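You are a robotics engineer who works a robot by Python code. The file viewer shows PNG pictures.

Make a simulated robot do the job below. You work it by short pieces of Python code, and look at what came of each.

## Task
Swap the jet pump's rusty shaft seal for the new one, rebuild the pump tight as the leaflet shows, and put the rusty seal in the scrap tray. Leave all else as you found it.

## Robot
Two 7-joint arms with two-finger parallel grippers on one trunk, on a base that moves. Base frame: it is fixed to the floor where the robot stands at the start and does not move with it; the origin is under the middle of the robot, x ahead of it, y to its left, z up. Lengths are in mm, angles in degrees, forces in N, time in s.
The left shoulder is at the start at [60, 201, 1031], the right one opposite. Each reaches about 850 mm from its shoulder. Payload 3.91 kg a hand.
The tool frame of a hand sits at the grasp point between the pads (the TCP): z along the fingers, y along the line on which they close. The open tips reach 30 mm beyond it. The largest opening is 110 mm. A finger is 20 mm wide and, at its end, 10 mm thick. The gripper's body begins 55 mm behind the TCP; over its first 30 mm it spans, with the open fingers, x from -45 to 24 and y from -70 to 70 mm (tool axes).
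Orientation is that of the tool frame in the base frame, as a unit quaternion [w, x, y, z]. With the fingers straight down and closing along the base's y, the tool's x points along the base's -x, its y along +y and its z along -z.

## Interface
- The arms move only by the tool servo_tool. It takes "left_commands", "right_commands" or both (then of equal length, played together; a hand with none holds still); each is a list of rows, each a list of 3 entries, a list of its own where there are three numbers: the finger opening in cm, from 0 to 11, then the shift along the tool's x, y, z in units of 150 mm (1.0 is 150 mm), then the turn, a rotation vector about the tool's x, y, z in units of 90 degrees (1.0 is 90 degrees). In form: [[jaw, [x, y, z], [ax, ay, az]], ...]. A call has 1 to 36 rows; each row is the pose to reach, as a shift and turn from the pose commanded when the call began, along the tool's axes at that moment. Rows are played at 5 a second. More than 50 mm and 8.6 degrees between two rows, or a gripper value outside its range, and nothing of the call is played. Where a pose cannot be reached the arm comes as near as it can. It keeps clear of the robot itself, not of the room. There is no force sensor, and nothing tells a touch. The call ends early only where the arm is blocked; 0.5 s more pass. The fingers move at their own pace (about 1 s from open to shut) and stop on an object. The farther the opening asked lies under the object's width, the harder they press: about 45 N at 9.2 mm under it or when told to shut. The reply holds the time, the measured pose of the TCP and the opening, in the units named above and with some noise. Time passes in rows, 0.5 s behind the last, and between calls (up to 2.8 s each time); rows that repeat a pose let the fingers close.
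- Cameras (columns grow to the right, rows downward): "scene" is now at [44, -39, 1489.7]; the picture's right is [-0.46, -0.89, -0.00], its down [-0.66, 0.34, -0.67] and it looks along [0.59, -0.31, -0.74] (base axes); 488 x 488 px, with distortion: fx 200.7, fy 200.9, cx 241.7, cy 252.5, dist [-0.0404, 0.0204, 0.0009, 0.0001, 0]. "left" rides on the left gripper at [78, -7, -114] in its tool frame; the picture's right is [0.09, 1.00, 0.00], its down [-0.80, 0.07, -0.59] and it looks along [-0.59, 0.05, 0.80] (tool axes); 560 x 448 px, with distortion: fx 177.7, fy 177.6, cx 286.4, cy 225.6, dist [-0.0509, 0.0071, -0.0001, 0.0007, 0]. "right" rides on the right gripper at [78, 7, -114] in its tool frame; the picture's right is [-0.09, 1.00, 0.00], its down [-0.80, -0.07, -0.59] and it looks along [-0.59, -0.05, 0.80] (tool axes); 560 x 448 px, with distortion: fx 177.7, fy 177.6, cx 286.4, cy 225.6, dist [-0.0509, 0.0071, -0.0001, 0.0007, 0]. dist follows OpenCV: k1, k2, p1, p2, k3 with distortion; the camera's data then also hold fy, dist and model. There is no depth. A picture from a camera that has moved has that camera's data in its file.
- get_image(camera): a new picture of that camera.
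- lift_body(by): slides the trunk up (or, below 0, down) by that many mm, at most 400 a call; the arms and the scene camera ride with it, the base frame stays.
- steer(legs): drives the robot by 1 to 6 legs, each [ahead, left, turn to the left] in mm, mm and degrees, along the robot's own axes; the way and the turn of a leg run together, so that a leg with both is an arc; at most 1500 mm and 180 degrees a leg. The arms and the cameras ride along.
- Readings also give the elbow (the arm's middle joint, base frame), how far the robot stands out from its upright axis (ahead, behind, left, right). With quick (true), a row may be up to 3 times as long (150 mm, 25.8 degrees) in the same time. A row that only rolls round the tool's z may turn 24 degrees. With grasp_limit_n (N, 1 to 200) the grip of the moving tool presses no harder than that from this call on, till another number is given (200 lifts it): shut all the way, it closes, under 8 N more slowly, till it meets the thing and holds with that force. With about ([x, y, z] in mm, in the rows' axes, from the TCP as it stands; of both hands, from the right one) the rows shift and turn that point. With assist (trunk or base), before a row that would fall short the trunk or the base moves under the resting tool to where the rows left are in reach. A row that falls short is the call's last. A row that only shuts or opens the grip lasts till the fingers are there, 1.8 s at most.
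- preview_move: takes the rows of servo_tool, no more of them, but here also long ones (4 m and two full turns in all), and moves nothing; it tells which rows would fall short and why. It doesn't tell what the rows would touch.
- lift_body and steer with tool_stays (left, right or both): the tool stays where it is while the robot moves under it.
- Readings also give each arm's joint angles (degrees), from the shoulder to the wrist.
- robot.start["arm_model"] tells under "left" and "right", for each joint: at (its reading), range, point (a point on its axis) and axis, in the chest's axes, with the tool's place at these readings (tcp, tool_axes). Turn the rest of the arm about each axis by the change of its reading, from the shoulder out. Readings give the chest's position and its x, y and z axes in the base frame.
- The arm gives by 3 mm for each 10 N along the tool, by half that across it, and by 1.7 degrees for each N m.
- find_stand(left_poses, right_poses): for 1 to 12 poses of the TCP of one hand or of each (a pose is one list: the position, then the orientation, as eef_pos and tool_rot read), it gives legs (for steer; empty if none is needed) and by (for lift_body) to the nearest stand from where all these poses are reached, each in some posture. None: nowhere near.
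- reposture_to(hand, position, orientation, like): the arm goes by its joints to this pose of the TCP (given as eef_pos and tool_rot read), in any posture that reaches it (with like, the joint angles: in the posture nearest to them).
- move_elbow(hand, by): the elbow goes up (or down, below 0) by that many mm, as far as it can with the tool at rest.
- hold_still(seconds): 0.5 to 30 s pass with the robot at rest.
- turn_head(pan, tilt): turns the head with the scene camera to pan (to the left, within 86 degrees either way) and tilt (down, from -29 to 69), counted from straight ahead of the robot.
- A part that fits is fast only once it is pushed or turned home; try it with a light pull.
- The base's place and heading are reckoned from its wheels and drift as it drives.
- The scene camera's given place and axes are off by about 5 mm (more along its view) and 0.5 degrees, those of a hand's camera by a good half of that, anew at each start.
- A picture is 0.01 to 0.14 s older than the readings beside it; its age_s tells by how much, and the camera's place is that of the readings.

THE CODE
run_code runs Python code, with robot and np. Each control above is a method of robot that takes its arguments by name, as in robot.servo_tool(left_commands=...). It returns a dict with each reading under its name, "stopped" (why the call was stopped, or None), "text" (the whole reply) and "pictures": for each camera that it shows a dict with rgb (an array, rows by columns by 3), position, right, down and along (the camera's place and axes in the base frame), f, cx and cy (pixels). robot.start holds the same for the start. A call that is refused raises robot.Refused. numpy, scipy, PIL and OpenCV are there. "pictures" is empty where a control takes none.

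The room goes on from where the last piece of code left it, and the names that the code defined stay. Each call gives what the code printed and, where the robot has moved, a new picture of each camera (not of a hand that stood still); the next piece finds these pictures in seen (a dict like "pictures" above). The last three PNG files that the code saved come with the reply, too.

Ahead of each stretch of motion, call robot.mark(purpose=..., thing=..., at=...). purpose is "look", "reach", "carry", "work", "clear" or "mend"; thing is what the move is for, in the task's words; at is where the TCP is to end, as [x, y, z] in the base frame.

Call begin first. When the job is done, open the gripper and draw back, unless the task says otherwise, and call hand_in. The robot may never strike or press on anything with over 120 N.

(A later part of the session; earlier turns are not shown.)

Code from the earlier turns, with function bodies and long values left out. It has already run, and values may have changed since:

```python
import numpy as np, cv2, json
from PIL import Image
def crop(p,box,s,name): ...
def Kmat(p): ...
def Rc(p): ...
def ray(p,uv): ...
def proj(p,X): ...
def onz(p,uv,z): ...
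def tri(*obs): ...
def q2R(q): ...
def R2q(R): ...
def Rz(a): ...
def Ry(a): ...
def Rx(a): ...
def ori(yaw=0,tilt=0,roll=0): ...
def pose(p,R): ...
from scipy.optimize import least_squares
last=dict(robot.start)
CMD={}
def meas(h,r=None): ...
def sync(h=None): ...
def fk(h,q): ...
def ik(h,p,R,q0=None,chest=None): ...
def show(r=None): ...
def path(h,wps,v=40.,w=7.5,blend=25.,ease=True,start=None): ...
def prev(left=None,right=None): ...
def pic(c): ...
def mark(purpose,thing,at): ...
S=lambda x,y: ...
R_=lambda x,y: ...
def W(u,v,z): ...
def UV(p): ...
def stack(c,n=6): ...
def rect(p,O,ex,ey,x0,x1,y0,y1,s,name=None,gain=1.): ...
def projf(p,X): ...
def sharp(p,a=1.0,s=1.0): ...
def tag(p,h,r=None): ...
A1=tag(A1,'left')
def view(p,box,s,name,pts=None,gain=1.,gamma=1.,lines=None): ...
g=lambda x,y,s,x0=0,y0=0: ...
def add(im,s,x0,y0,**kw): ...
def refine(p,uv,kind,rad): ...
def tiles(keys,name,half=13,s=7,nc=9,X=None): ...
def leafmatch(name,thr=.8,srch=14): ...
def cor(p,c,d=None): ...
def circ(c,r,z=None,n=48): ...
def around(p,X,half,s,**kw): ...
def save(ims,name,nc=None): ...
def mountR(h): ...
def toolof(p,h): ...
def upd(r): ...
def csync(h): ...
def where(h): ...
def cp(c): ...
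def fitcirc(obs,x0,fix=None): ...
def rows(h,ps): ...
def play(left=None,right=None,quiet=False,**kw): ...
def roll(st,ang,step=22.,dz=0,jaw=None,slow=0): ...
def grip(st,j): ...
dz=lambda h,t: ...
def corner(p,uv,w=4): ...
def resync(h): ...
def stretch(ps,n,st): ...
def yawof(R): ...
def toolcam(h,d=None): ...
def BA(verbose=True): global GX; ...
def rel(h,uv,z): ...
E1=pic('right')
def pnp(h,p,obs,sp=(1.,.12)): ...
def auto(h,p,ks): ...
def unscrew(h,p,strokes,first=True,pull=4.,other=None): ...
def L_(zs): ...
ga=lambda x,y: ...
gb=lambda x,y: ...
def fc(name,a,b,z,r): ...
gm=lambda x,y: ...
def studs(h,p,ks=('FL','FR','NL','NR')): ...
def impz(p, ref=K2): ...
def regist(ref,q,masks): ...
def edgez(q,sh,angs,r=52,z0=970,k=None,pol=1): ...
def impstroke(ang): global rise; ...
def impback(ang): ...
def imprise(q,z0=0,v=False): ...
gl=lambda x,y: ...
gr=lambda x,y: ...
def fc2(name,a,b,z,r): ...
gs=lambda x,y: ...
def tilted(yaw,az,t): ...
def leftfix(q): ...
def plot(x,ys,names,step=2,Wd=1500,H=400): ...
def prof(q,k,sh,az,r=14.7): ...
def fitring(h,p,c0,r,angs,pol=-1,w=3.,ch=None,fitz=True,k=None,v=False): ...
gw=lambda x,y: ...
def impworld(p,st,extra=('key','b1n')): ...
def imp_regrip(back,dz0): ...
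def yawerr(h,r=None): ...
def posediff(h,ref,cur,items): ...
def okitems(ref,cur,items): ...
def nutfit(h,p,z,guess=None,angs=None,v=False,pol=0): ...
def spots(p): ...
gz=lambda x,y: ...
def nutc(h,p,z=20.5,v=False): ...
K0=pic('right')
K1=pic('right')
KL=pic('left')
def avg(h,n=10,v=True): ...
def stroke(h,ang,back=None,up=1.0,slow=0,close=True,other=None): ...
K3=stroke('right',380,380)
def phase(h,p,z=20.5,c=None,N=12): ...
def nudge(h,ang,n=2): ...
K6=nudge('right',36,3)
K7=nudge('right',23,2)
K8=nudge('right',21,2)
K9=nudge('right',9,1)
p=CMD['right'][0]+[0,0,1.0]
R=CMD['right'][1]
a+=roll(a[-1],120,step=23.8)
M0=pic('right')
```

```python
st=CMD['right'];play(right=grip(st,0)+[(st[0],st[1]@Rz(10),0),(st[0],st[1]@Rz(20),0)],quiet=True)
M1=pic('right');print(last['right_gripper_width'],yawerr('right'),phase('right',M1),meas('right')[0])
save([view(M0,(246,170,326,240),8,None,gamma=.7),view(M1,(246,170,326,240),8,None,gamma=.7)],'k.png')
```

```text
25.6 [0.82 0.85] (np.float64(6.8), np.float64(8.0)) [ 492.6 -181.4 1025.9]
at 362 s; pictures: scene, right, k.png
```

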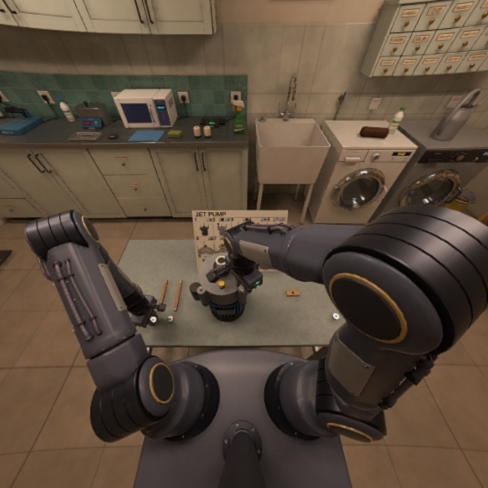

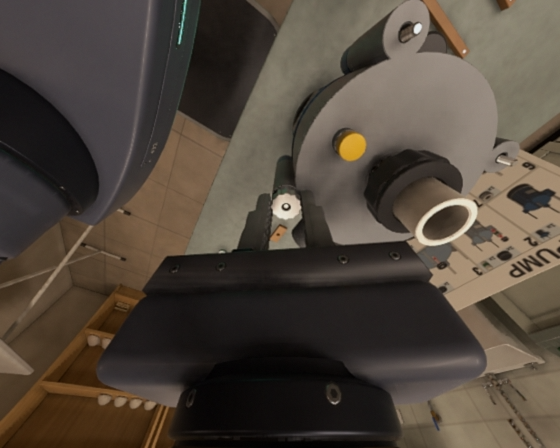

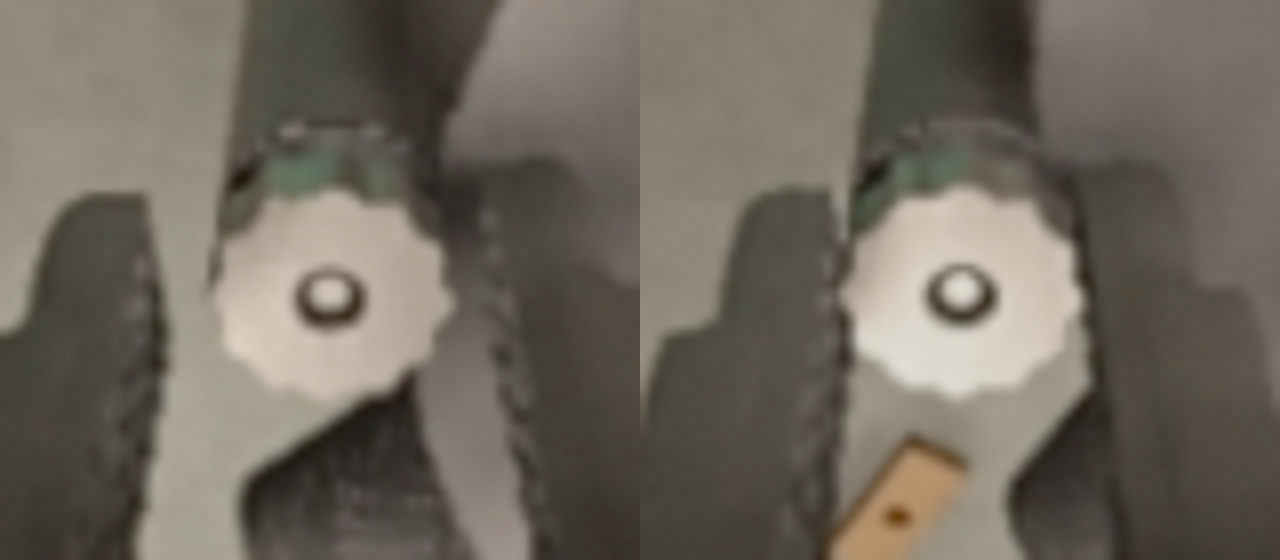

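```python
M2=nudge('right',20,2)
save([view(M1,(246,170,326,240),8,None,gamma=.7),view(M2,(246,170,326,240),8,None,gamma=.7)],'k.png')
```

```text
nudge 363.0 None [ 492.5 -181.5 1025.8] w 25.6 err [0.4  0.61 3.51] yawerr [0.82 0.86] phase (np.float64(6.9), np.float64(9.8)) yaw -64 [-73.8, 36.2, -44.3, 112.2, 9.4, 52.0, 99.7]
at 363 s; pictures: scene, right, k.png
```

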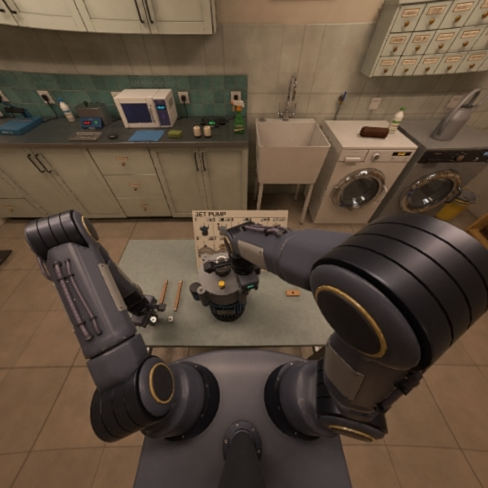

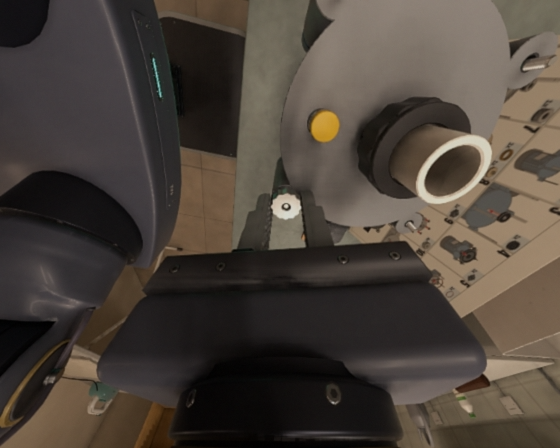

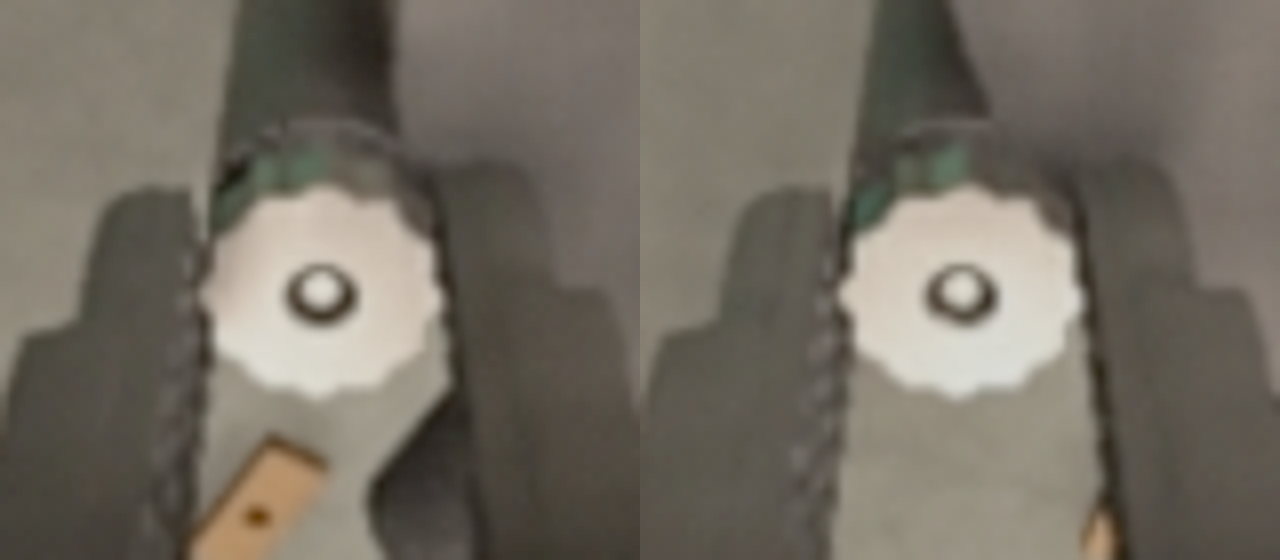

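```python
M3=nudge('right',20,2)
ims=[view(M2,(246,170,326,240),8,None,gamma=.7),view(M3,(246,170,326,240),8,None,gamma=.7)]
save(ims,'k.png')
```

```text
nudge 363.7 None [ 492.8 -181.2 1024.9] w 25.5 err [0.7  0.91 2.66] yawerr [0.89 0.96] phase (np.float64(3.0), np.float64(7.1)) yaw -84 [-78.0, 38.9, -50.4, 112.4, 14.9, 52.7, 114.5]
at 364 s; pictures: scene, right, k.png
```

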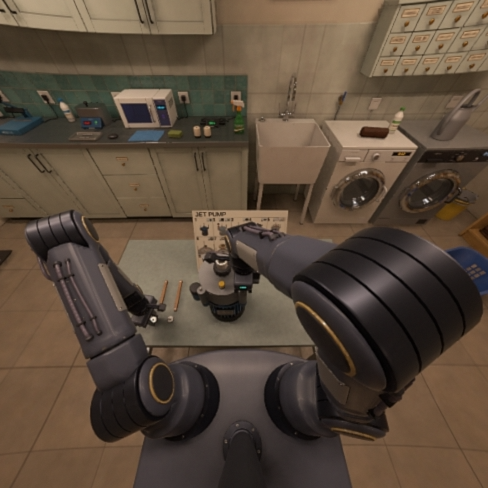

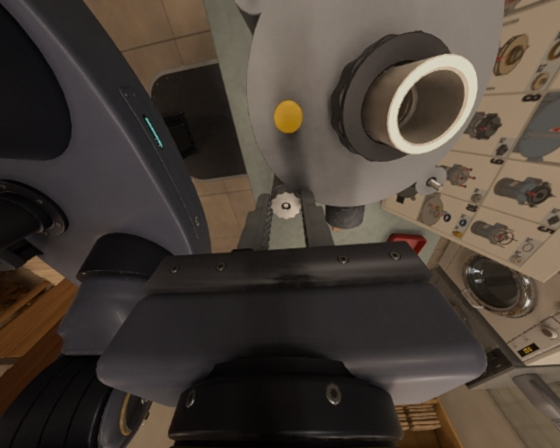

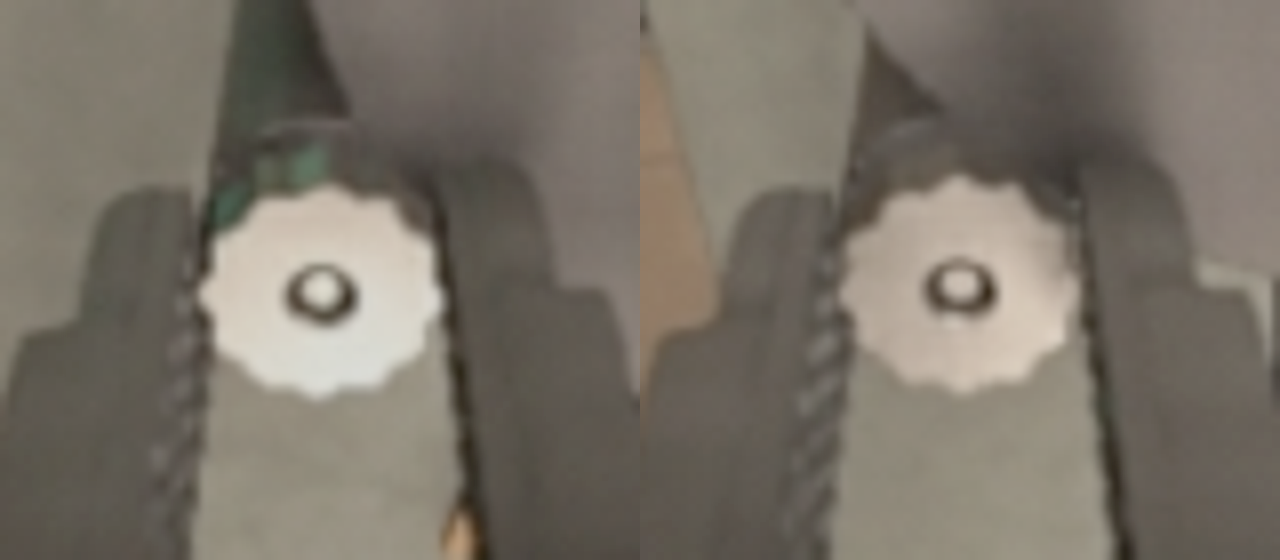

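```python
M4=nudge('right',12,1)
ims=[view(M3,(246,170,326,240),8,None,gamma=.7),view(M4,(246,170,326,240),8,None,gamma=.7)]
save(ims,'k.png')
```

```text
nudge 364.2 None [ 492.6 -181.1 1024.9] w 25.4 err [0.5  1.01 2.69] yawerr [0.41 0.36] phase (np.float64(-9.4), np.float64(2.7)) yaw -96 [-80.0, 40.6, -53.6, 112.4, 17.9, 53.3, 124.3]
at 364 s; pictures: scene, right, k.png
```

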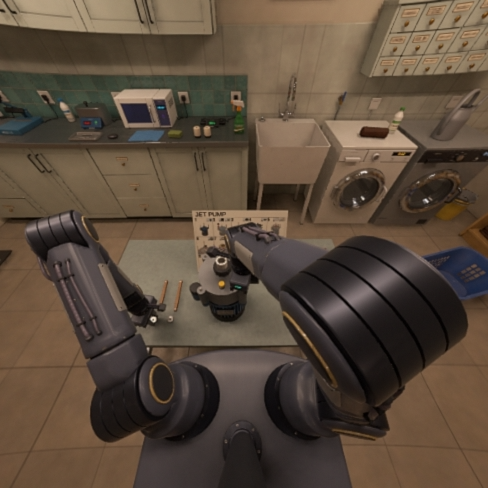

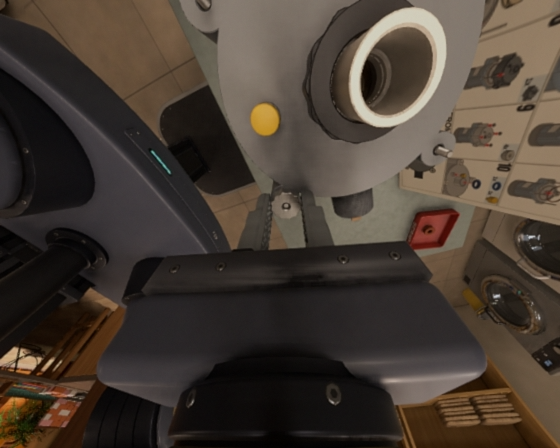

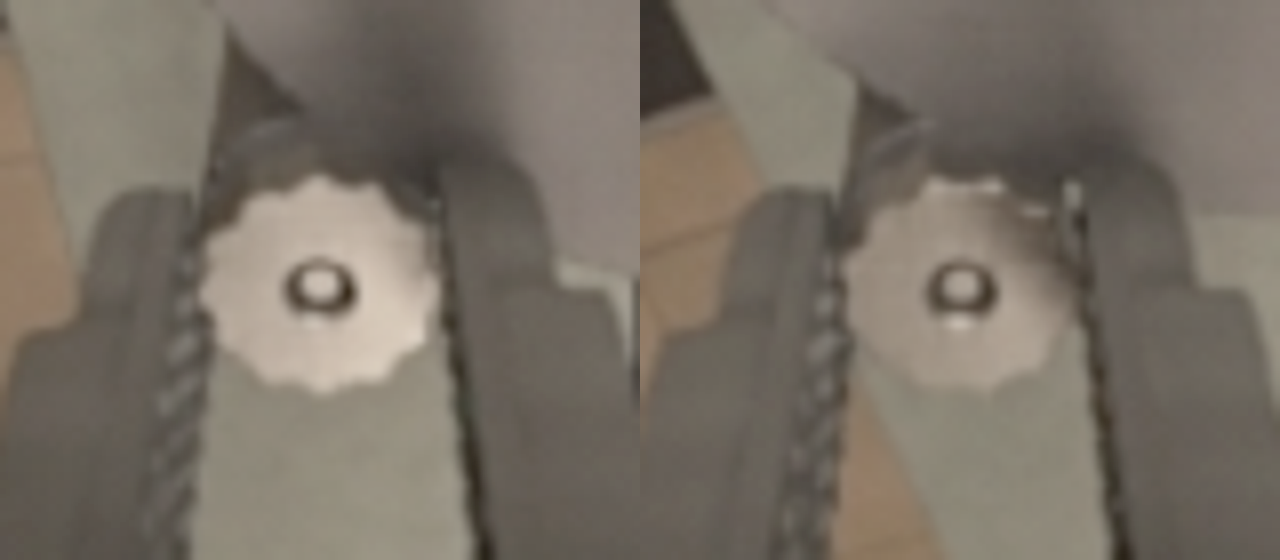

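```python
def psi(h,p,z=20.5):
    t,R=toolof(p,h);ph,a=phase(h,p,z);return round((yawof(R)-ph)%30,1),round(yawof(R),1),ph,a
for n,h in(('C1','left'),('E1','right'),('G1','left'),('H3','right'),('K5','right'),('K8','right'),('M0','right'),('M3','right'),('M4','right')):
    print(n,psi(h,globals()[n]))
M5=nudge('right',23,2);print(psi('right',M5))
ims=[view(M4,(246,170,326,240),8,None,gamma=.7),view(M5,(246,170,326,240),8,None,gamma=.7)]
save(ims,'k.png')
```

```text
C1 (np.float64(6.5), np.float64(169.7), np.float64(13.2), np.float64(1.5))
E1 (np.float64(1.3), np.float64(-130.9), np.float64(-12.2), np.float64(2.4))
G1 (np.float64(3.5), np.float64(160.1), np.float64(6.6), np.float64(1.6))
H3 (np.float64(25.6), np.float64(-142.0), np.float64(12.4), np.float64(0.9))
K5 (np.float64(7.7), np.float64(-55.0), np.float64(-2.7), np.float64(9.9))
K8 (np.float64(7.7), np.float64(-134.3), np.float64(8.0), np.float64(1.4))
M0 (np.float64(30.0), np.float64(-23.6), np.float64(6.4), np.float64(6.5))
M3 (np.float64(4.0), np.float64(-83.0), np.float64(3.0), np.float64(7.1))
M4 (np.float64(3.8), np.float64(-95.6), np.float64(-9.4), np.float64(2.7))
nudge 364.9 None [ 492.2 -181.5 1024.6] w 24.1 err [0.1  0.61 2.46] yawerr [1.1  1.13] phase (np.float64(3.0), np.float64(1.6)) yaw -119 [-83.2, 44.0, -59.0, 112.2, 23.4, 55.1, 141.6]
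(np.float64(29.1), np.float64(-117.9), np.float64(3.0), np.float64(1.6))
at 365 s; pictures: scene, right, k.png
```

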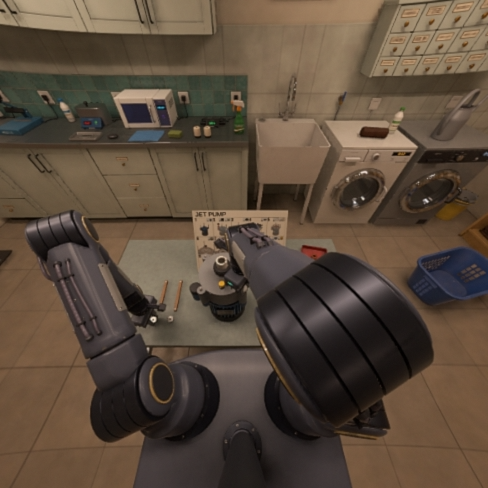

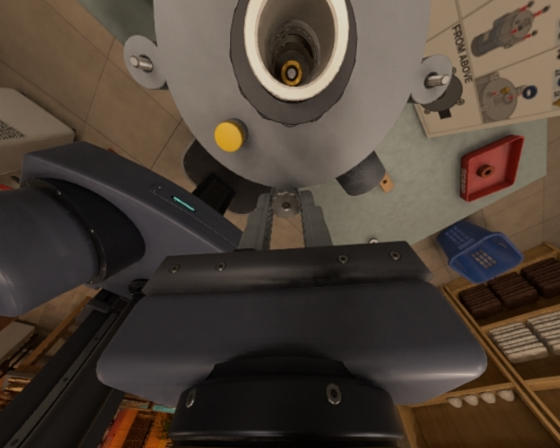

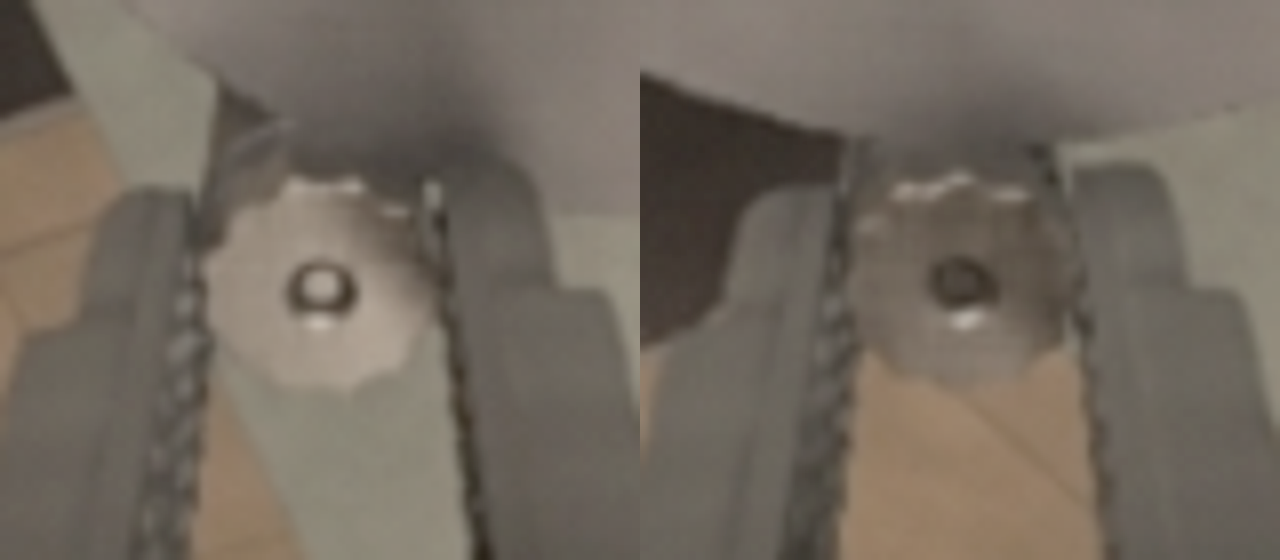

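```python
M6=nudge('right',12,1);print(psi('right',M6))
ims=[view(M5,(246,170,326,240),8,None,gamma=.7),view(M6,(246,170,326,240),8,None,gamma=.7),view(E1,(246,170,326,240),8,None,gamma=.7)]
save(ims,'k.png')
```

```text
nudge 365.5 None [ 492.1 -181.4 1024.6] w 24.1 err [-0.    0.71  2.49] yawerr [0.9  0.98] phase (np.float64(3.0), np.float64(0.9)) yaw -131 [-84.7, 46.1, -61.8, 112.1, 26.5, 56.4, 151.0]
(np.float64(17.0), np.float64(-130.0), np.float64(3.0), np.float64(0.9))
at 366 s; pictures: scene, right, k.png
```

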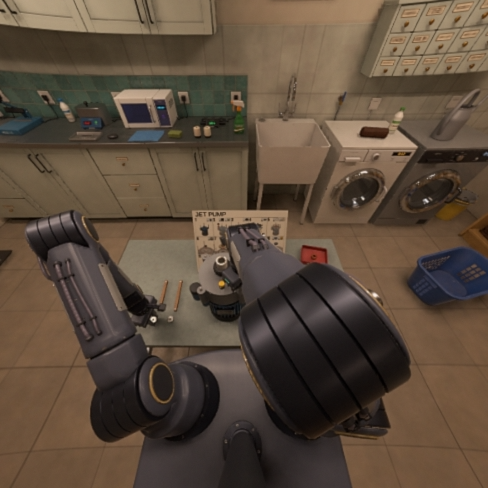

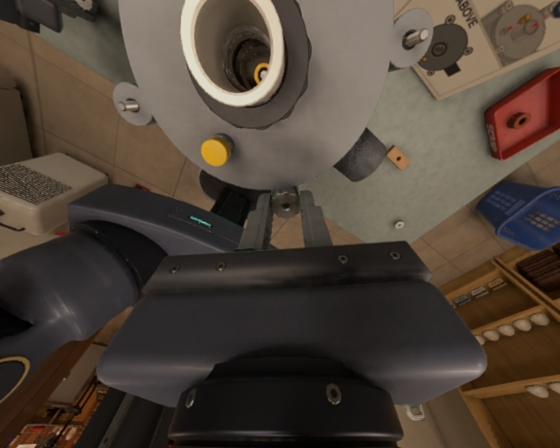

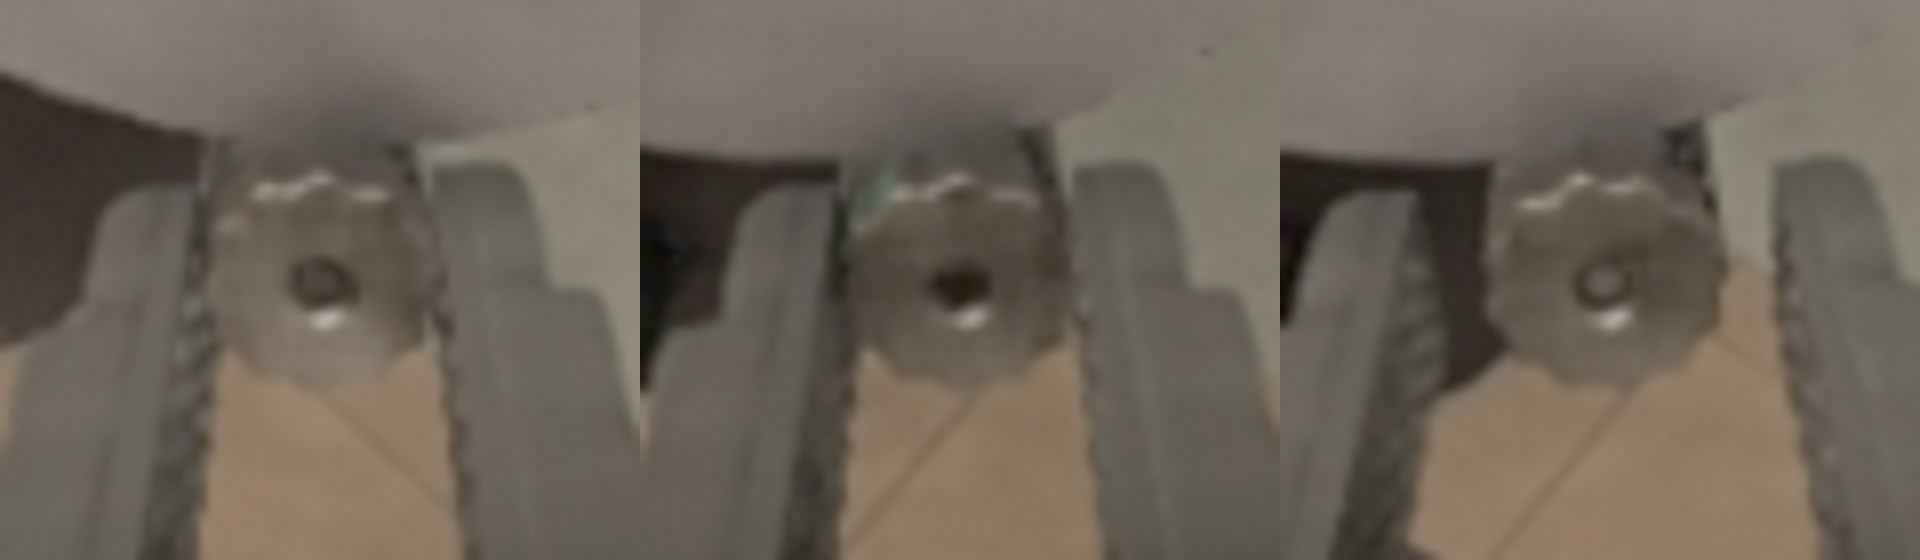

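```python
def holefit(h,p,z=20.5,v=False):
    k=toolcam(h);G=p['rgb'].astype(np.float32).mean(2)
    c=nutfit(h,p,z)
    u0=projf(k,c)[0]
    xs,ys=np.meshgrid(np.arange(int(u0[0])-8,int(u0[0])+10),np.arange(int(u0[1])-7,int(u0[1])+9))
    I=G[ys,xs]; s=4
    o=(np.arange(s)+.5)/s-.5
    UX=(np.arange(xs.min()-3,xs.max()+4)[:,None]+o).ravel();UY=(np.arange(ys.min()-3,ys.max()+4)[:,None]+o).ravel()
    GX,GY=np.meshgrid(UX,UY)
    A=projf(k,np.array([c,c+[1,0,0],c+[0,1,0],c+[0,0,1]]));J=np.array([A[1]-A[0],A[2]-A[0]]).T;Ji=np.linalg.inv(J);dz=Ji@(A[3]-A[0])
    PX=Ji[0,0]*(GX-A[0,0])+Ji[0,1]*(GY-A[0,1]);PY=Ji[1,0]*(GX-A[0,0])+Ji[1,1]*(GY-A[0,1])
    sg=lambda d:1/(1+np.exp(np.clip(d/.12,-30,30)))
    def model(x):
        cx,cy,rh,rs,d,bg,gx,gy,dk,st,bl=x
        hole=sg(np.hypot(PX-cx,PY-cy)-rh);stud=sg(np.hypot(PX-cx-dz[0]*d,PY-cy-dz[1]*d)-rs)*hole
        M=(bg+gx*PX+gy*PY)*(1-hole)+dk*(hole-stud)+st*stud
        M=cv2.GaussianBlur(M,(0,0),abs(bl)*s)
        M=M.reshape(len(UY)//s,s,len(UX)//s,s).mean((1,3))
        return M[3:-3,3:-3]
    f=lambda x:(model(x)-I).ravel()
    r=least_squares(f,[0,0,3.6,2.4,1,I.max(),0,0,40,I.max(),.7],diff_step=None,x_scale=[1,1,1,1,1,50,5,5,50,50,.3])
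    return r.x.round(2),round(float(np.sqrt((r.fun**2).mean())),1)
for n in('K5','K6','M0','M1','M2','M3','M4'):
    print(n,*holefit('right',globals()[n]))
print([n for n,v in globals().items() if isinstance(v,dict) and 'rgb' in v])
save([view(globals()[n],(276,197,297,217),16,None) for n in('K5','K6','M0','M1','M2','M3')],'k.png')
```

```text
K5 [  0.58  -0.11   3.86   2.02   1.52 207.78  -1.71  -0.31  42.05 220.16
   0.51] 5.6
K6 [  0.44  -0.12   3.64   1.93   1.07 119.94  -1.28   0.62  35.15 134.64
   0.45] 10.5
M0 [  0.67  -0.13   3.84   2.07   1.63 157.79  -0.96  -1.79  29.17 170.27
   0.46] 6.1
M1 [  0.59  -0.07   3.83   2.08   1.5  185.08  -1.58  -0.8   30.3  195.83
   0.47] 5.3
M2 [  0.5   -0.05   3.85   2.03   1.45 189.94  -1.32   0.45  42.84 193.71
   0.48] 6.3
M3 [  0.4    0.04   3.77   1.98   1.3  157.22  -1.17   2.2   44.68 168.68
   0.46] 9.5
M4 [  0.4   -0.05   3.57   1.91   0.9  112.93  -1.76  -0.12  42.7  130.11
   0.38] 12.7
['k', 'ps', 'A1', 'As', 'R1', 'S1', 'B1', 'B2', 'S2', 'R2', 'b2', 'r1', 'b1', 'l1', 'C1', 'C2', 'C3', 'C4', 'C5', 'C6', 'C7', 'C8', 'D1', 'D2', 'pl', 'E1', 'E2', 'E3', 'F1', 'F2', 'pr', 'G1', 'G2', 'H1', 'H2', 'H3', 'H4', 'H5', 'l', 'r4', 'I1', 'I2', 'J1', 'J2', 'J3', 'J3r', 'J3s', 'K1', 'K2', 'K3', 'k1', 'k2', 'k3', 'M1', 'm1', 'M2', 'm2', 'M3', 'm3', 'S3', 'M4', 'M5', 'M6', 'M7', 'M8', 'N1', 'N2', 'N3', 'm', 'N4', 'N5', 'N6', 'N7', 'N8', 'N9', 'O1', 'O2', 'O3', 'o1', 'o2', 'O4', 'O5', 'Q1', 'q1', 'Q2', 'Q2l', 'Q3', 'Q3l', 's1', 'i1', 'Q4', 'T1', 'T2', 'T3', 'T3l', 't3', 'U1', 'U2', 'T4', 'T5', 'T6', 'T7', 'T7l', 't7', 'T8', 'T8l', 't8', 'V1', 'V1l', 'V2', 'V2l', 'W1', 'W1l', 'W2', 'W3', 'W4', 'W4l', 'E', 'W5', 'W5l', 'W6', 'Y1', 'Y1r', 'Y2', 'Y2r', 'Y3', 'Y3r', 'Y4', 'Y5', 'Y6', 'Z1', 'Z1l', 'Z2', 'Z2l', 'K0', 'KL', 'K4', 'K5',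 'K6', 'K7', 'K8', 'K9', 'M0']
at 366 s; pictures: none, as the robot has not moved
```

```python
names=['A1','R1','B1','B2','R2','H1','H2','H3','H4','H5','I1','I2','J1','J2','J3','J3r']
ims=[]
for n in names:
    im=np.array(Image.fromarray(globals()[n]['rgb']).resize((420,336)));cv2.putText(im,n,(5,25),0,.9,(0,255,0),2);ims.append(im)
save(ims,'k.png',4)
import glob;print(glob.glob('*.png'))
```

```text
['r.png', 'a.png', 'c.png', 's.png', 'l.png', 'k.png', 'b.png']
at 366 s; pictures: k.png
```

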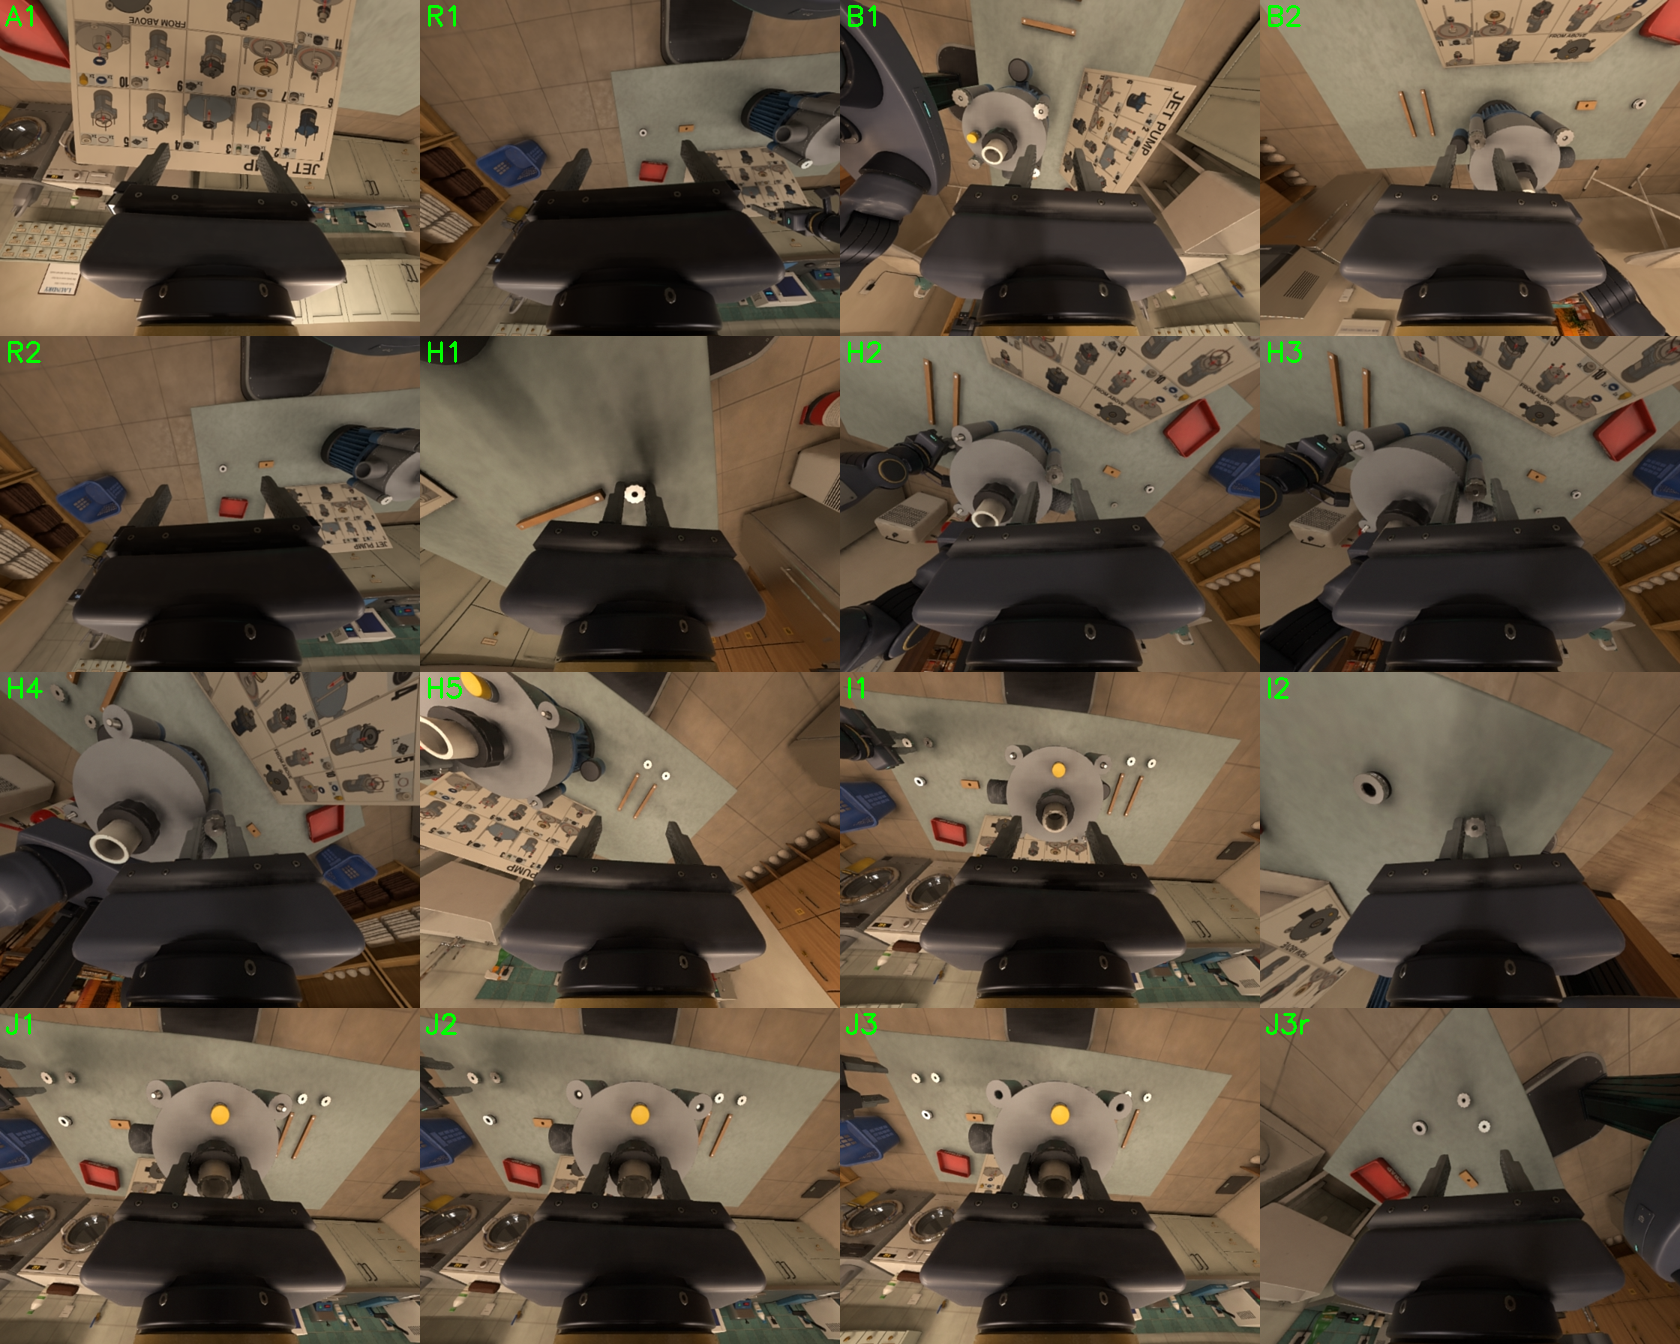

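```python
im=view(A1,(85,0,475,240),4,None,gamma=.9)[::-1,::-1]
Image.fromarray(np.ascontiguousarray(im)).save('k.png')
```

```text
at 366 s; pictures: k.png
```

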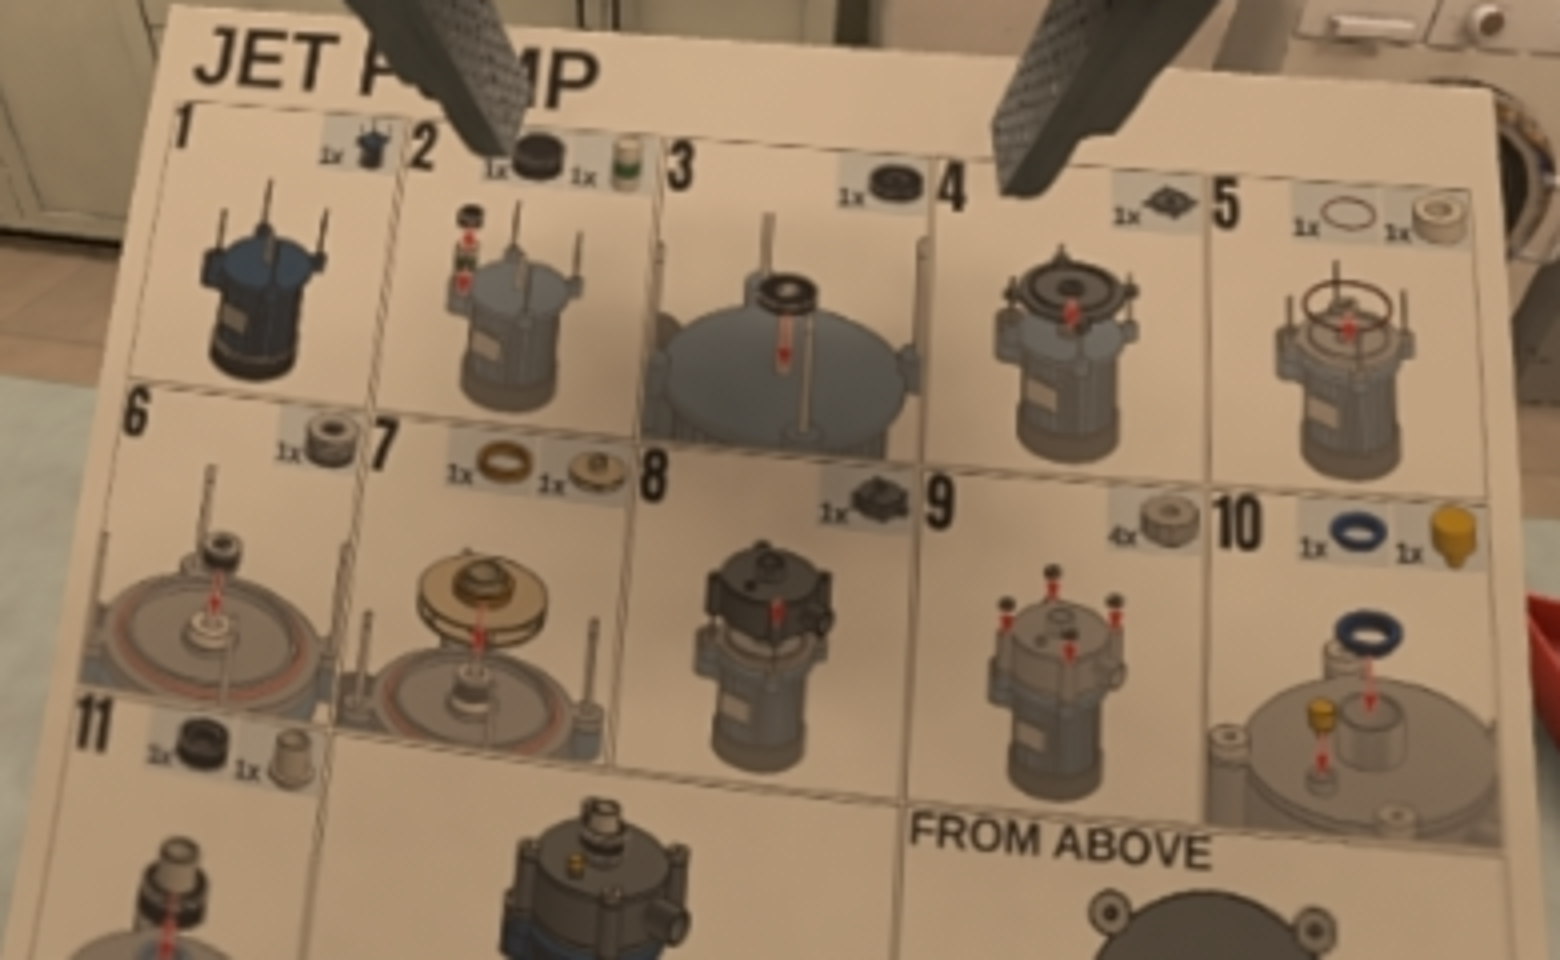

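```python
st=CMD['right'];p=st[0]+[0,0,-0.3];R=st[1]
a=[(p,R,36)]
a+=roll(a[-1],155,step=23.8)
play(right=a,quiet=True)
P0=pic('right');print(nutfit('right',P0,20.5),psi('right',P0),yawerr('right'),meas('right')[0])
st=CMD['right'];a=grip(st,0);a+=roll(a[-1],-50,step=13);play(right=a,quiet=True)
P1=pic('right');print(last['right_gripper_width'],yawerr('right'),psi('right',P1),meas('right')[0])
save([view(P0,(246,170,326,240),8,None,gamma=.7),view(P1,(246,170,326,240),8,None,gamma=.7)],'k.png')
```

```text
[-0.59  1.4  20.5 ] (np.float64(15.5), np.float64(24.4), np.float64(8.9), np.float64(0.7)) [0.37 0.39] [ 492.  -182.1 1024.8]
24.3 [1.29 1.35] (np.float64(16.5), np.float64(-24.6), np.float64(-11.1), np.float64(4.1)) [ 491.5 -179.9 1023.7]
at 370 s; pictures: scene, right, k.png
```

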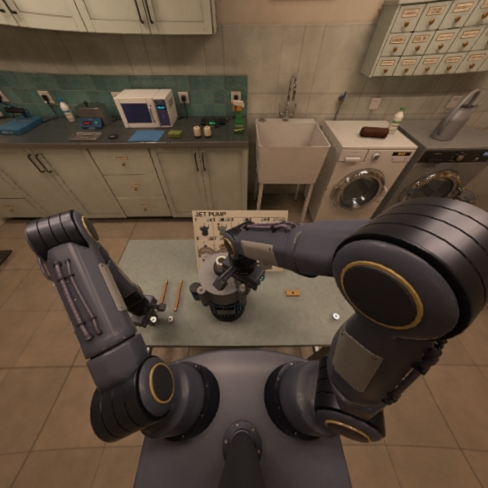

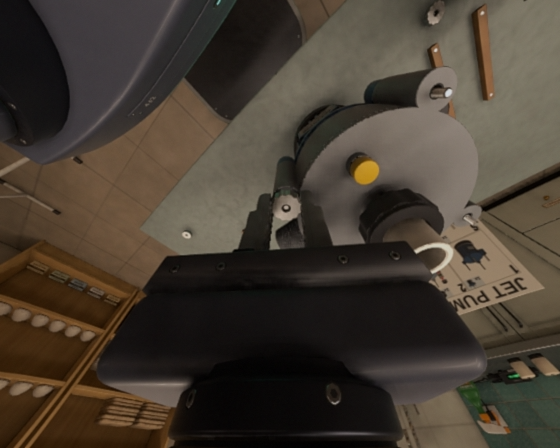

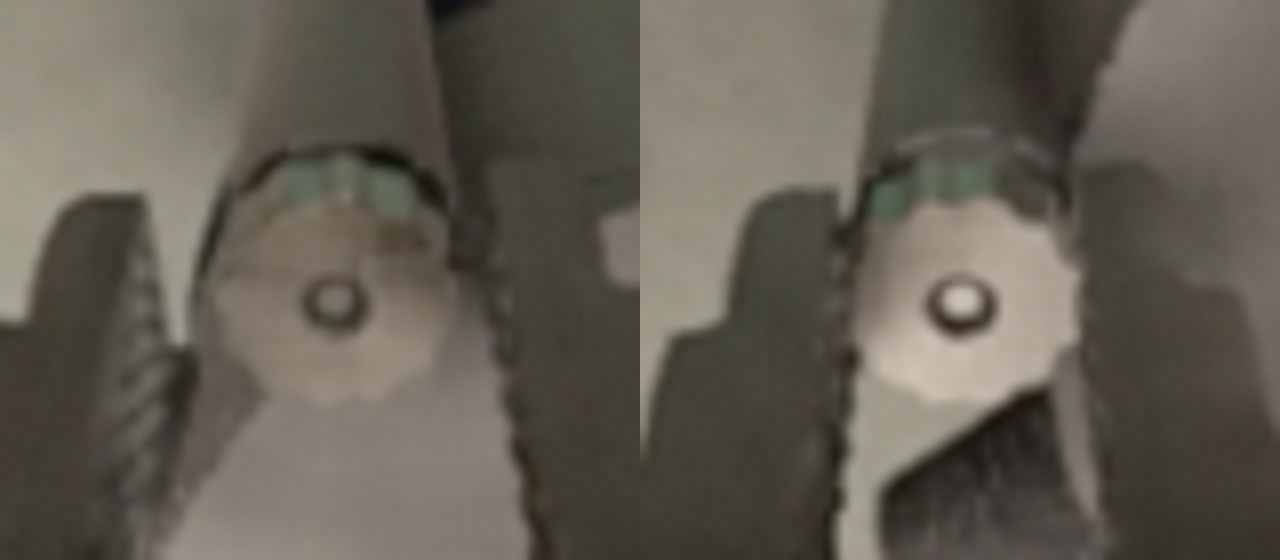

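```python
P2=nudge('right',23,2);print(psi('right',P2))
save([view(P1,(246,170,326,240),8,None,gamma=.7),view(P2,(246,170,326,240),8,None,gamma=.7)],'k.png')
```

```text
nudge 370.6 None [ 492.8 -182.  1025.1] w 25.4 err [0.7  0.11 3.36] yawerr [1.1  1.04] phase (np.float64(11.5), np.float64(9.5)) yaw -49 [-71.3, 35.3, -41.0, 112.1, 7.0, 51.7, 86.7]
(np.float64(0.5), np.float64(-48.0), np.float64(11.5), np.float64(9.5))
at 371 s; pictures: scene, right, k.png
```

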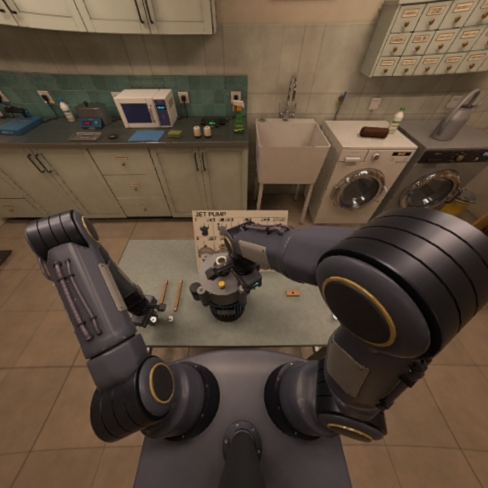

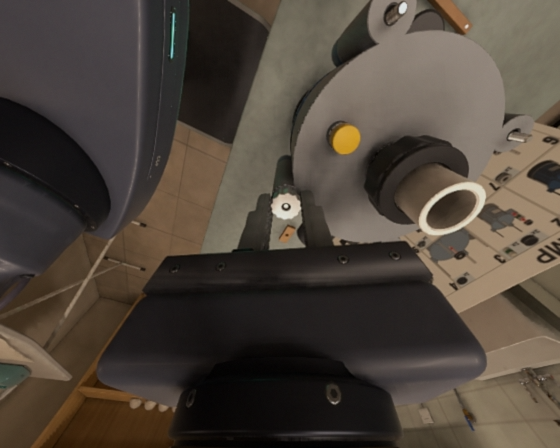

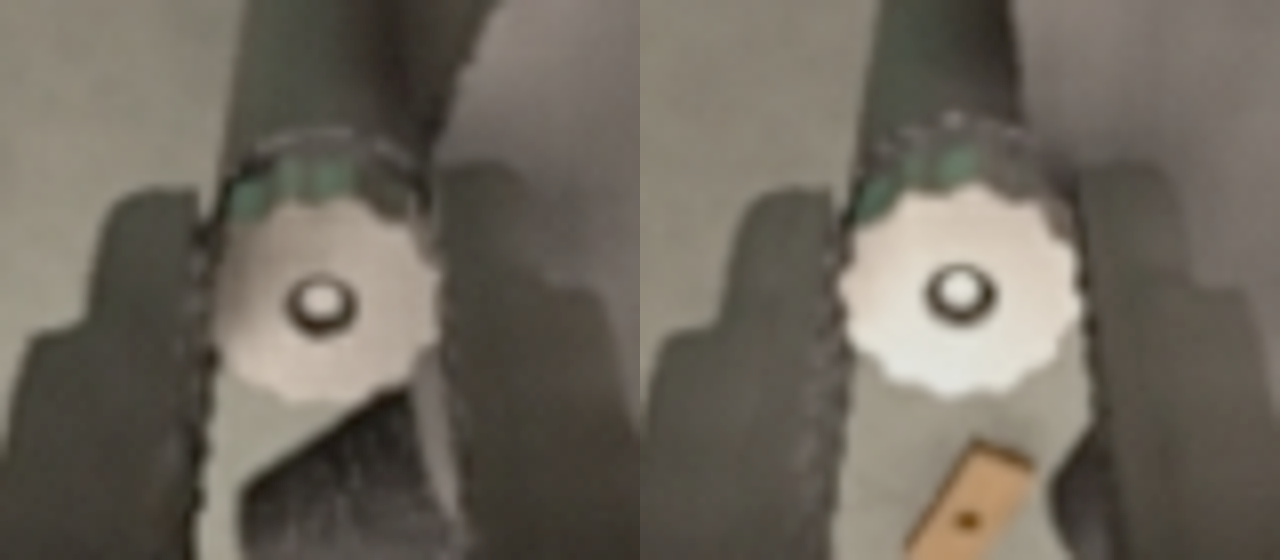

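```python
P2b=[pic('right') for _ in range(4)]
for n in('M0','P1','K5','M1','M2','P2'):
    print(n,*holefit('right',globals()[n]))
for q in P2b: print(*holefit('right',q))
for n in ('C1','C2','C3','C4','C5','C6','C7','C8','E1','E2','E3','G1','G2','H3','H4'):
    q=globals()[n];h='left' if n[0] in 'CG' else 'right';t,R=toolof(q,h);print(n,t,round(yawof(R)))
ims=[]
for n in ('C1','C2','C3','C4','C5','C6','C7','C8','E1','E2','E3','G1','G2','H3','H4'):
    im=view(globals()[n],(262,182,310,230),7,None,gamma=.7);cv2.putText(im,n,(5,25),0,.9,(0,255,0),2);ims.append(im)
save(ims,'k.png',5)
```

```text
M0 [  0.67  -0.13   3.84   2.07   1.63 157.79  -0.96  -1.79  29.17 170.27
   0.46] 6.1
P1 [  0.66   0.19   3.82   2.1    1.6  137.75  -3.15   0.97  24.62 164.13
   0.47] 10.9
K5 [  0.58  -0.11   3.86   2.02   1.52 207.78  -1.71  -0.31  42.05 220.16
   0.51] 5.6
M1 [  0.59  -0.07   3.83   2.08   1.5  185.08  -1.58  -0.8   30.3  195.83
   0.47] 5.3
M2 [  0.5   -0.05   3.85   2.03   1.45 189.94  -1.32   0.45  42.84 193.71
   0.48] 6.3
P2 [  0.52  -0.1    3.87   2.04   1.49 198.28  -1.61  -0.74  38.68 210.2
   0.48] 4.8
[  0.52  -0.1    3.86   2.05   1.49 207.6   -1.67  -0.77  40.32 220.18
   0.48] 5.1
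[  0.54  -0.09   3.87   2.04   1.51 198.06  -1.59  -0.73  39.26 209.75
   0.48] 4.8
[  0.55  -0.11   3.86   2.04   1.49 198.1   -1.63  -0.73  38.03 210.27
   0.48] 4.8
[  0.52  -0.09   3.86   2.05   1.49 201.19  -1.63  -0.76  39.04 213.16
   0.48] 4.9
C1 [ 602.52  -29.28 1025.64] 170
C2 [ 601.    -31.82 1026.16] 130
C3 [ 602.13  -29.81 1027.46] 166
C4 [ 599.43  -23.05 1026.85] -80
C5 [ 604.18  -29.43 1027.92] 165
C6 [ 602.16  -28.39 1030.27] 169
C7 [ 603.3   -30.28 1030.04] 169
C8 [ 600.36  -24.27 1033.46] -95
E1 [ 492.33 -180.94 1023.87] -131
E2 [ 493.18 -179.63 1032.14] -106
E3 [ 491.32 -180.5  1037.11] -106
G1 [ 470.08  -50.59 1023.8 ] 160
G2 [ 470.2   -51.67 1033.98] -175
H3 [ 623.11 -156.05 1023.57] -142
H4 [ 623.08 -157.3  1033.3 ] -117
at 371 s; pictures: k.png
```

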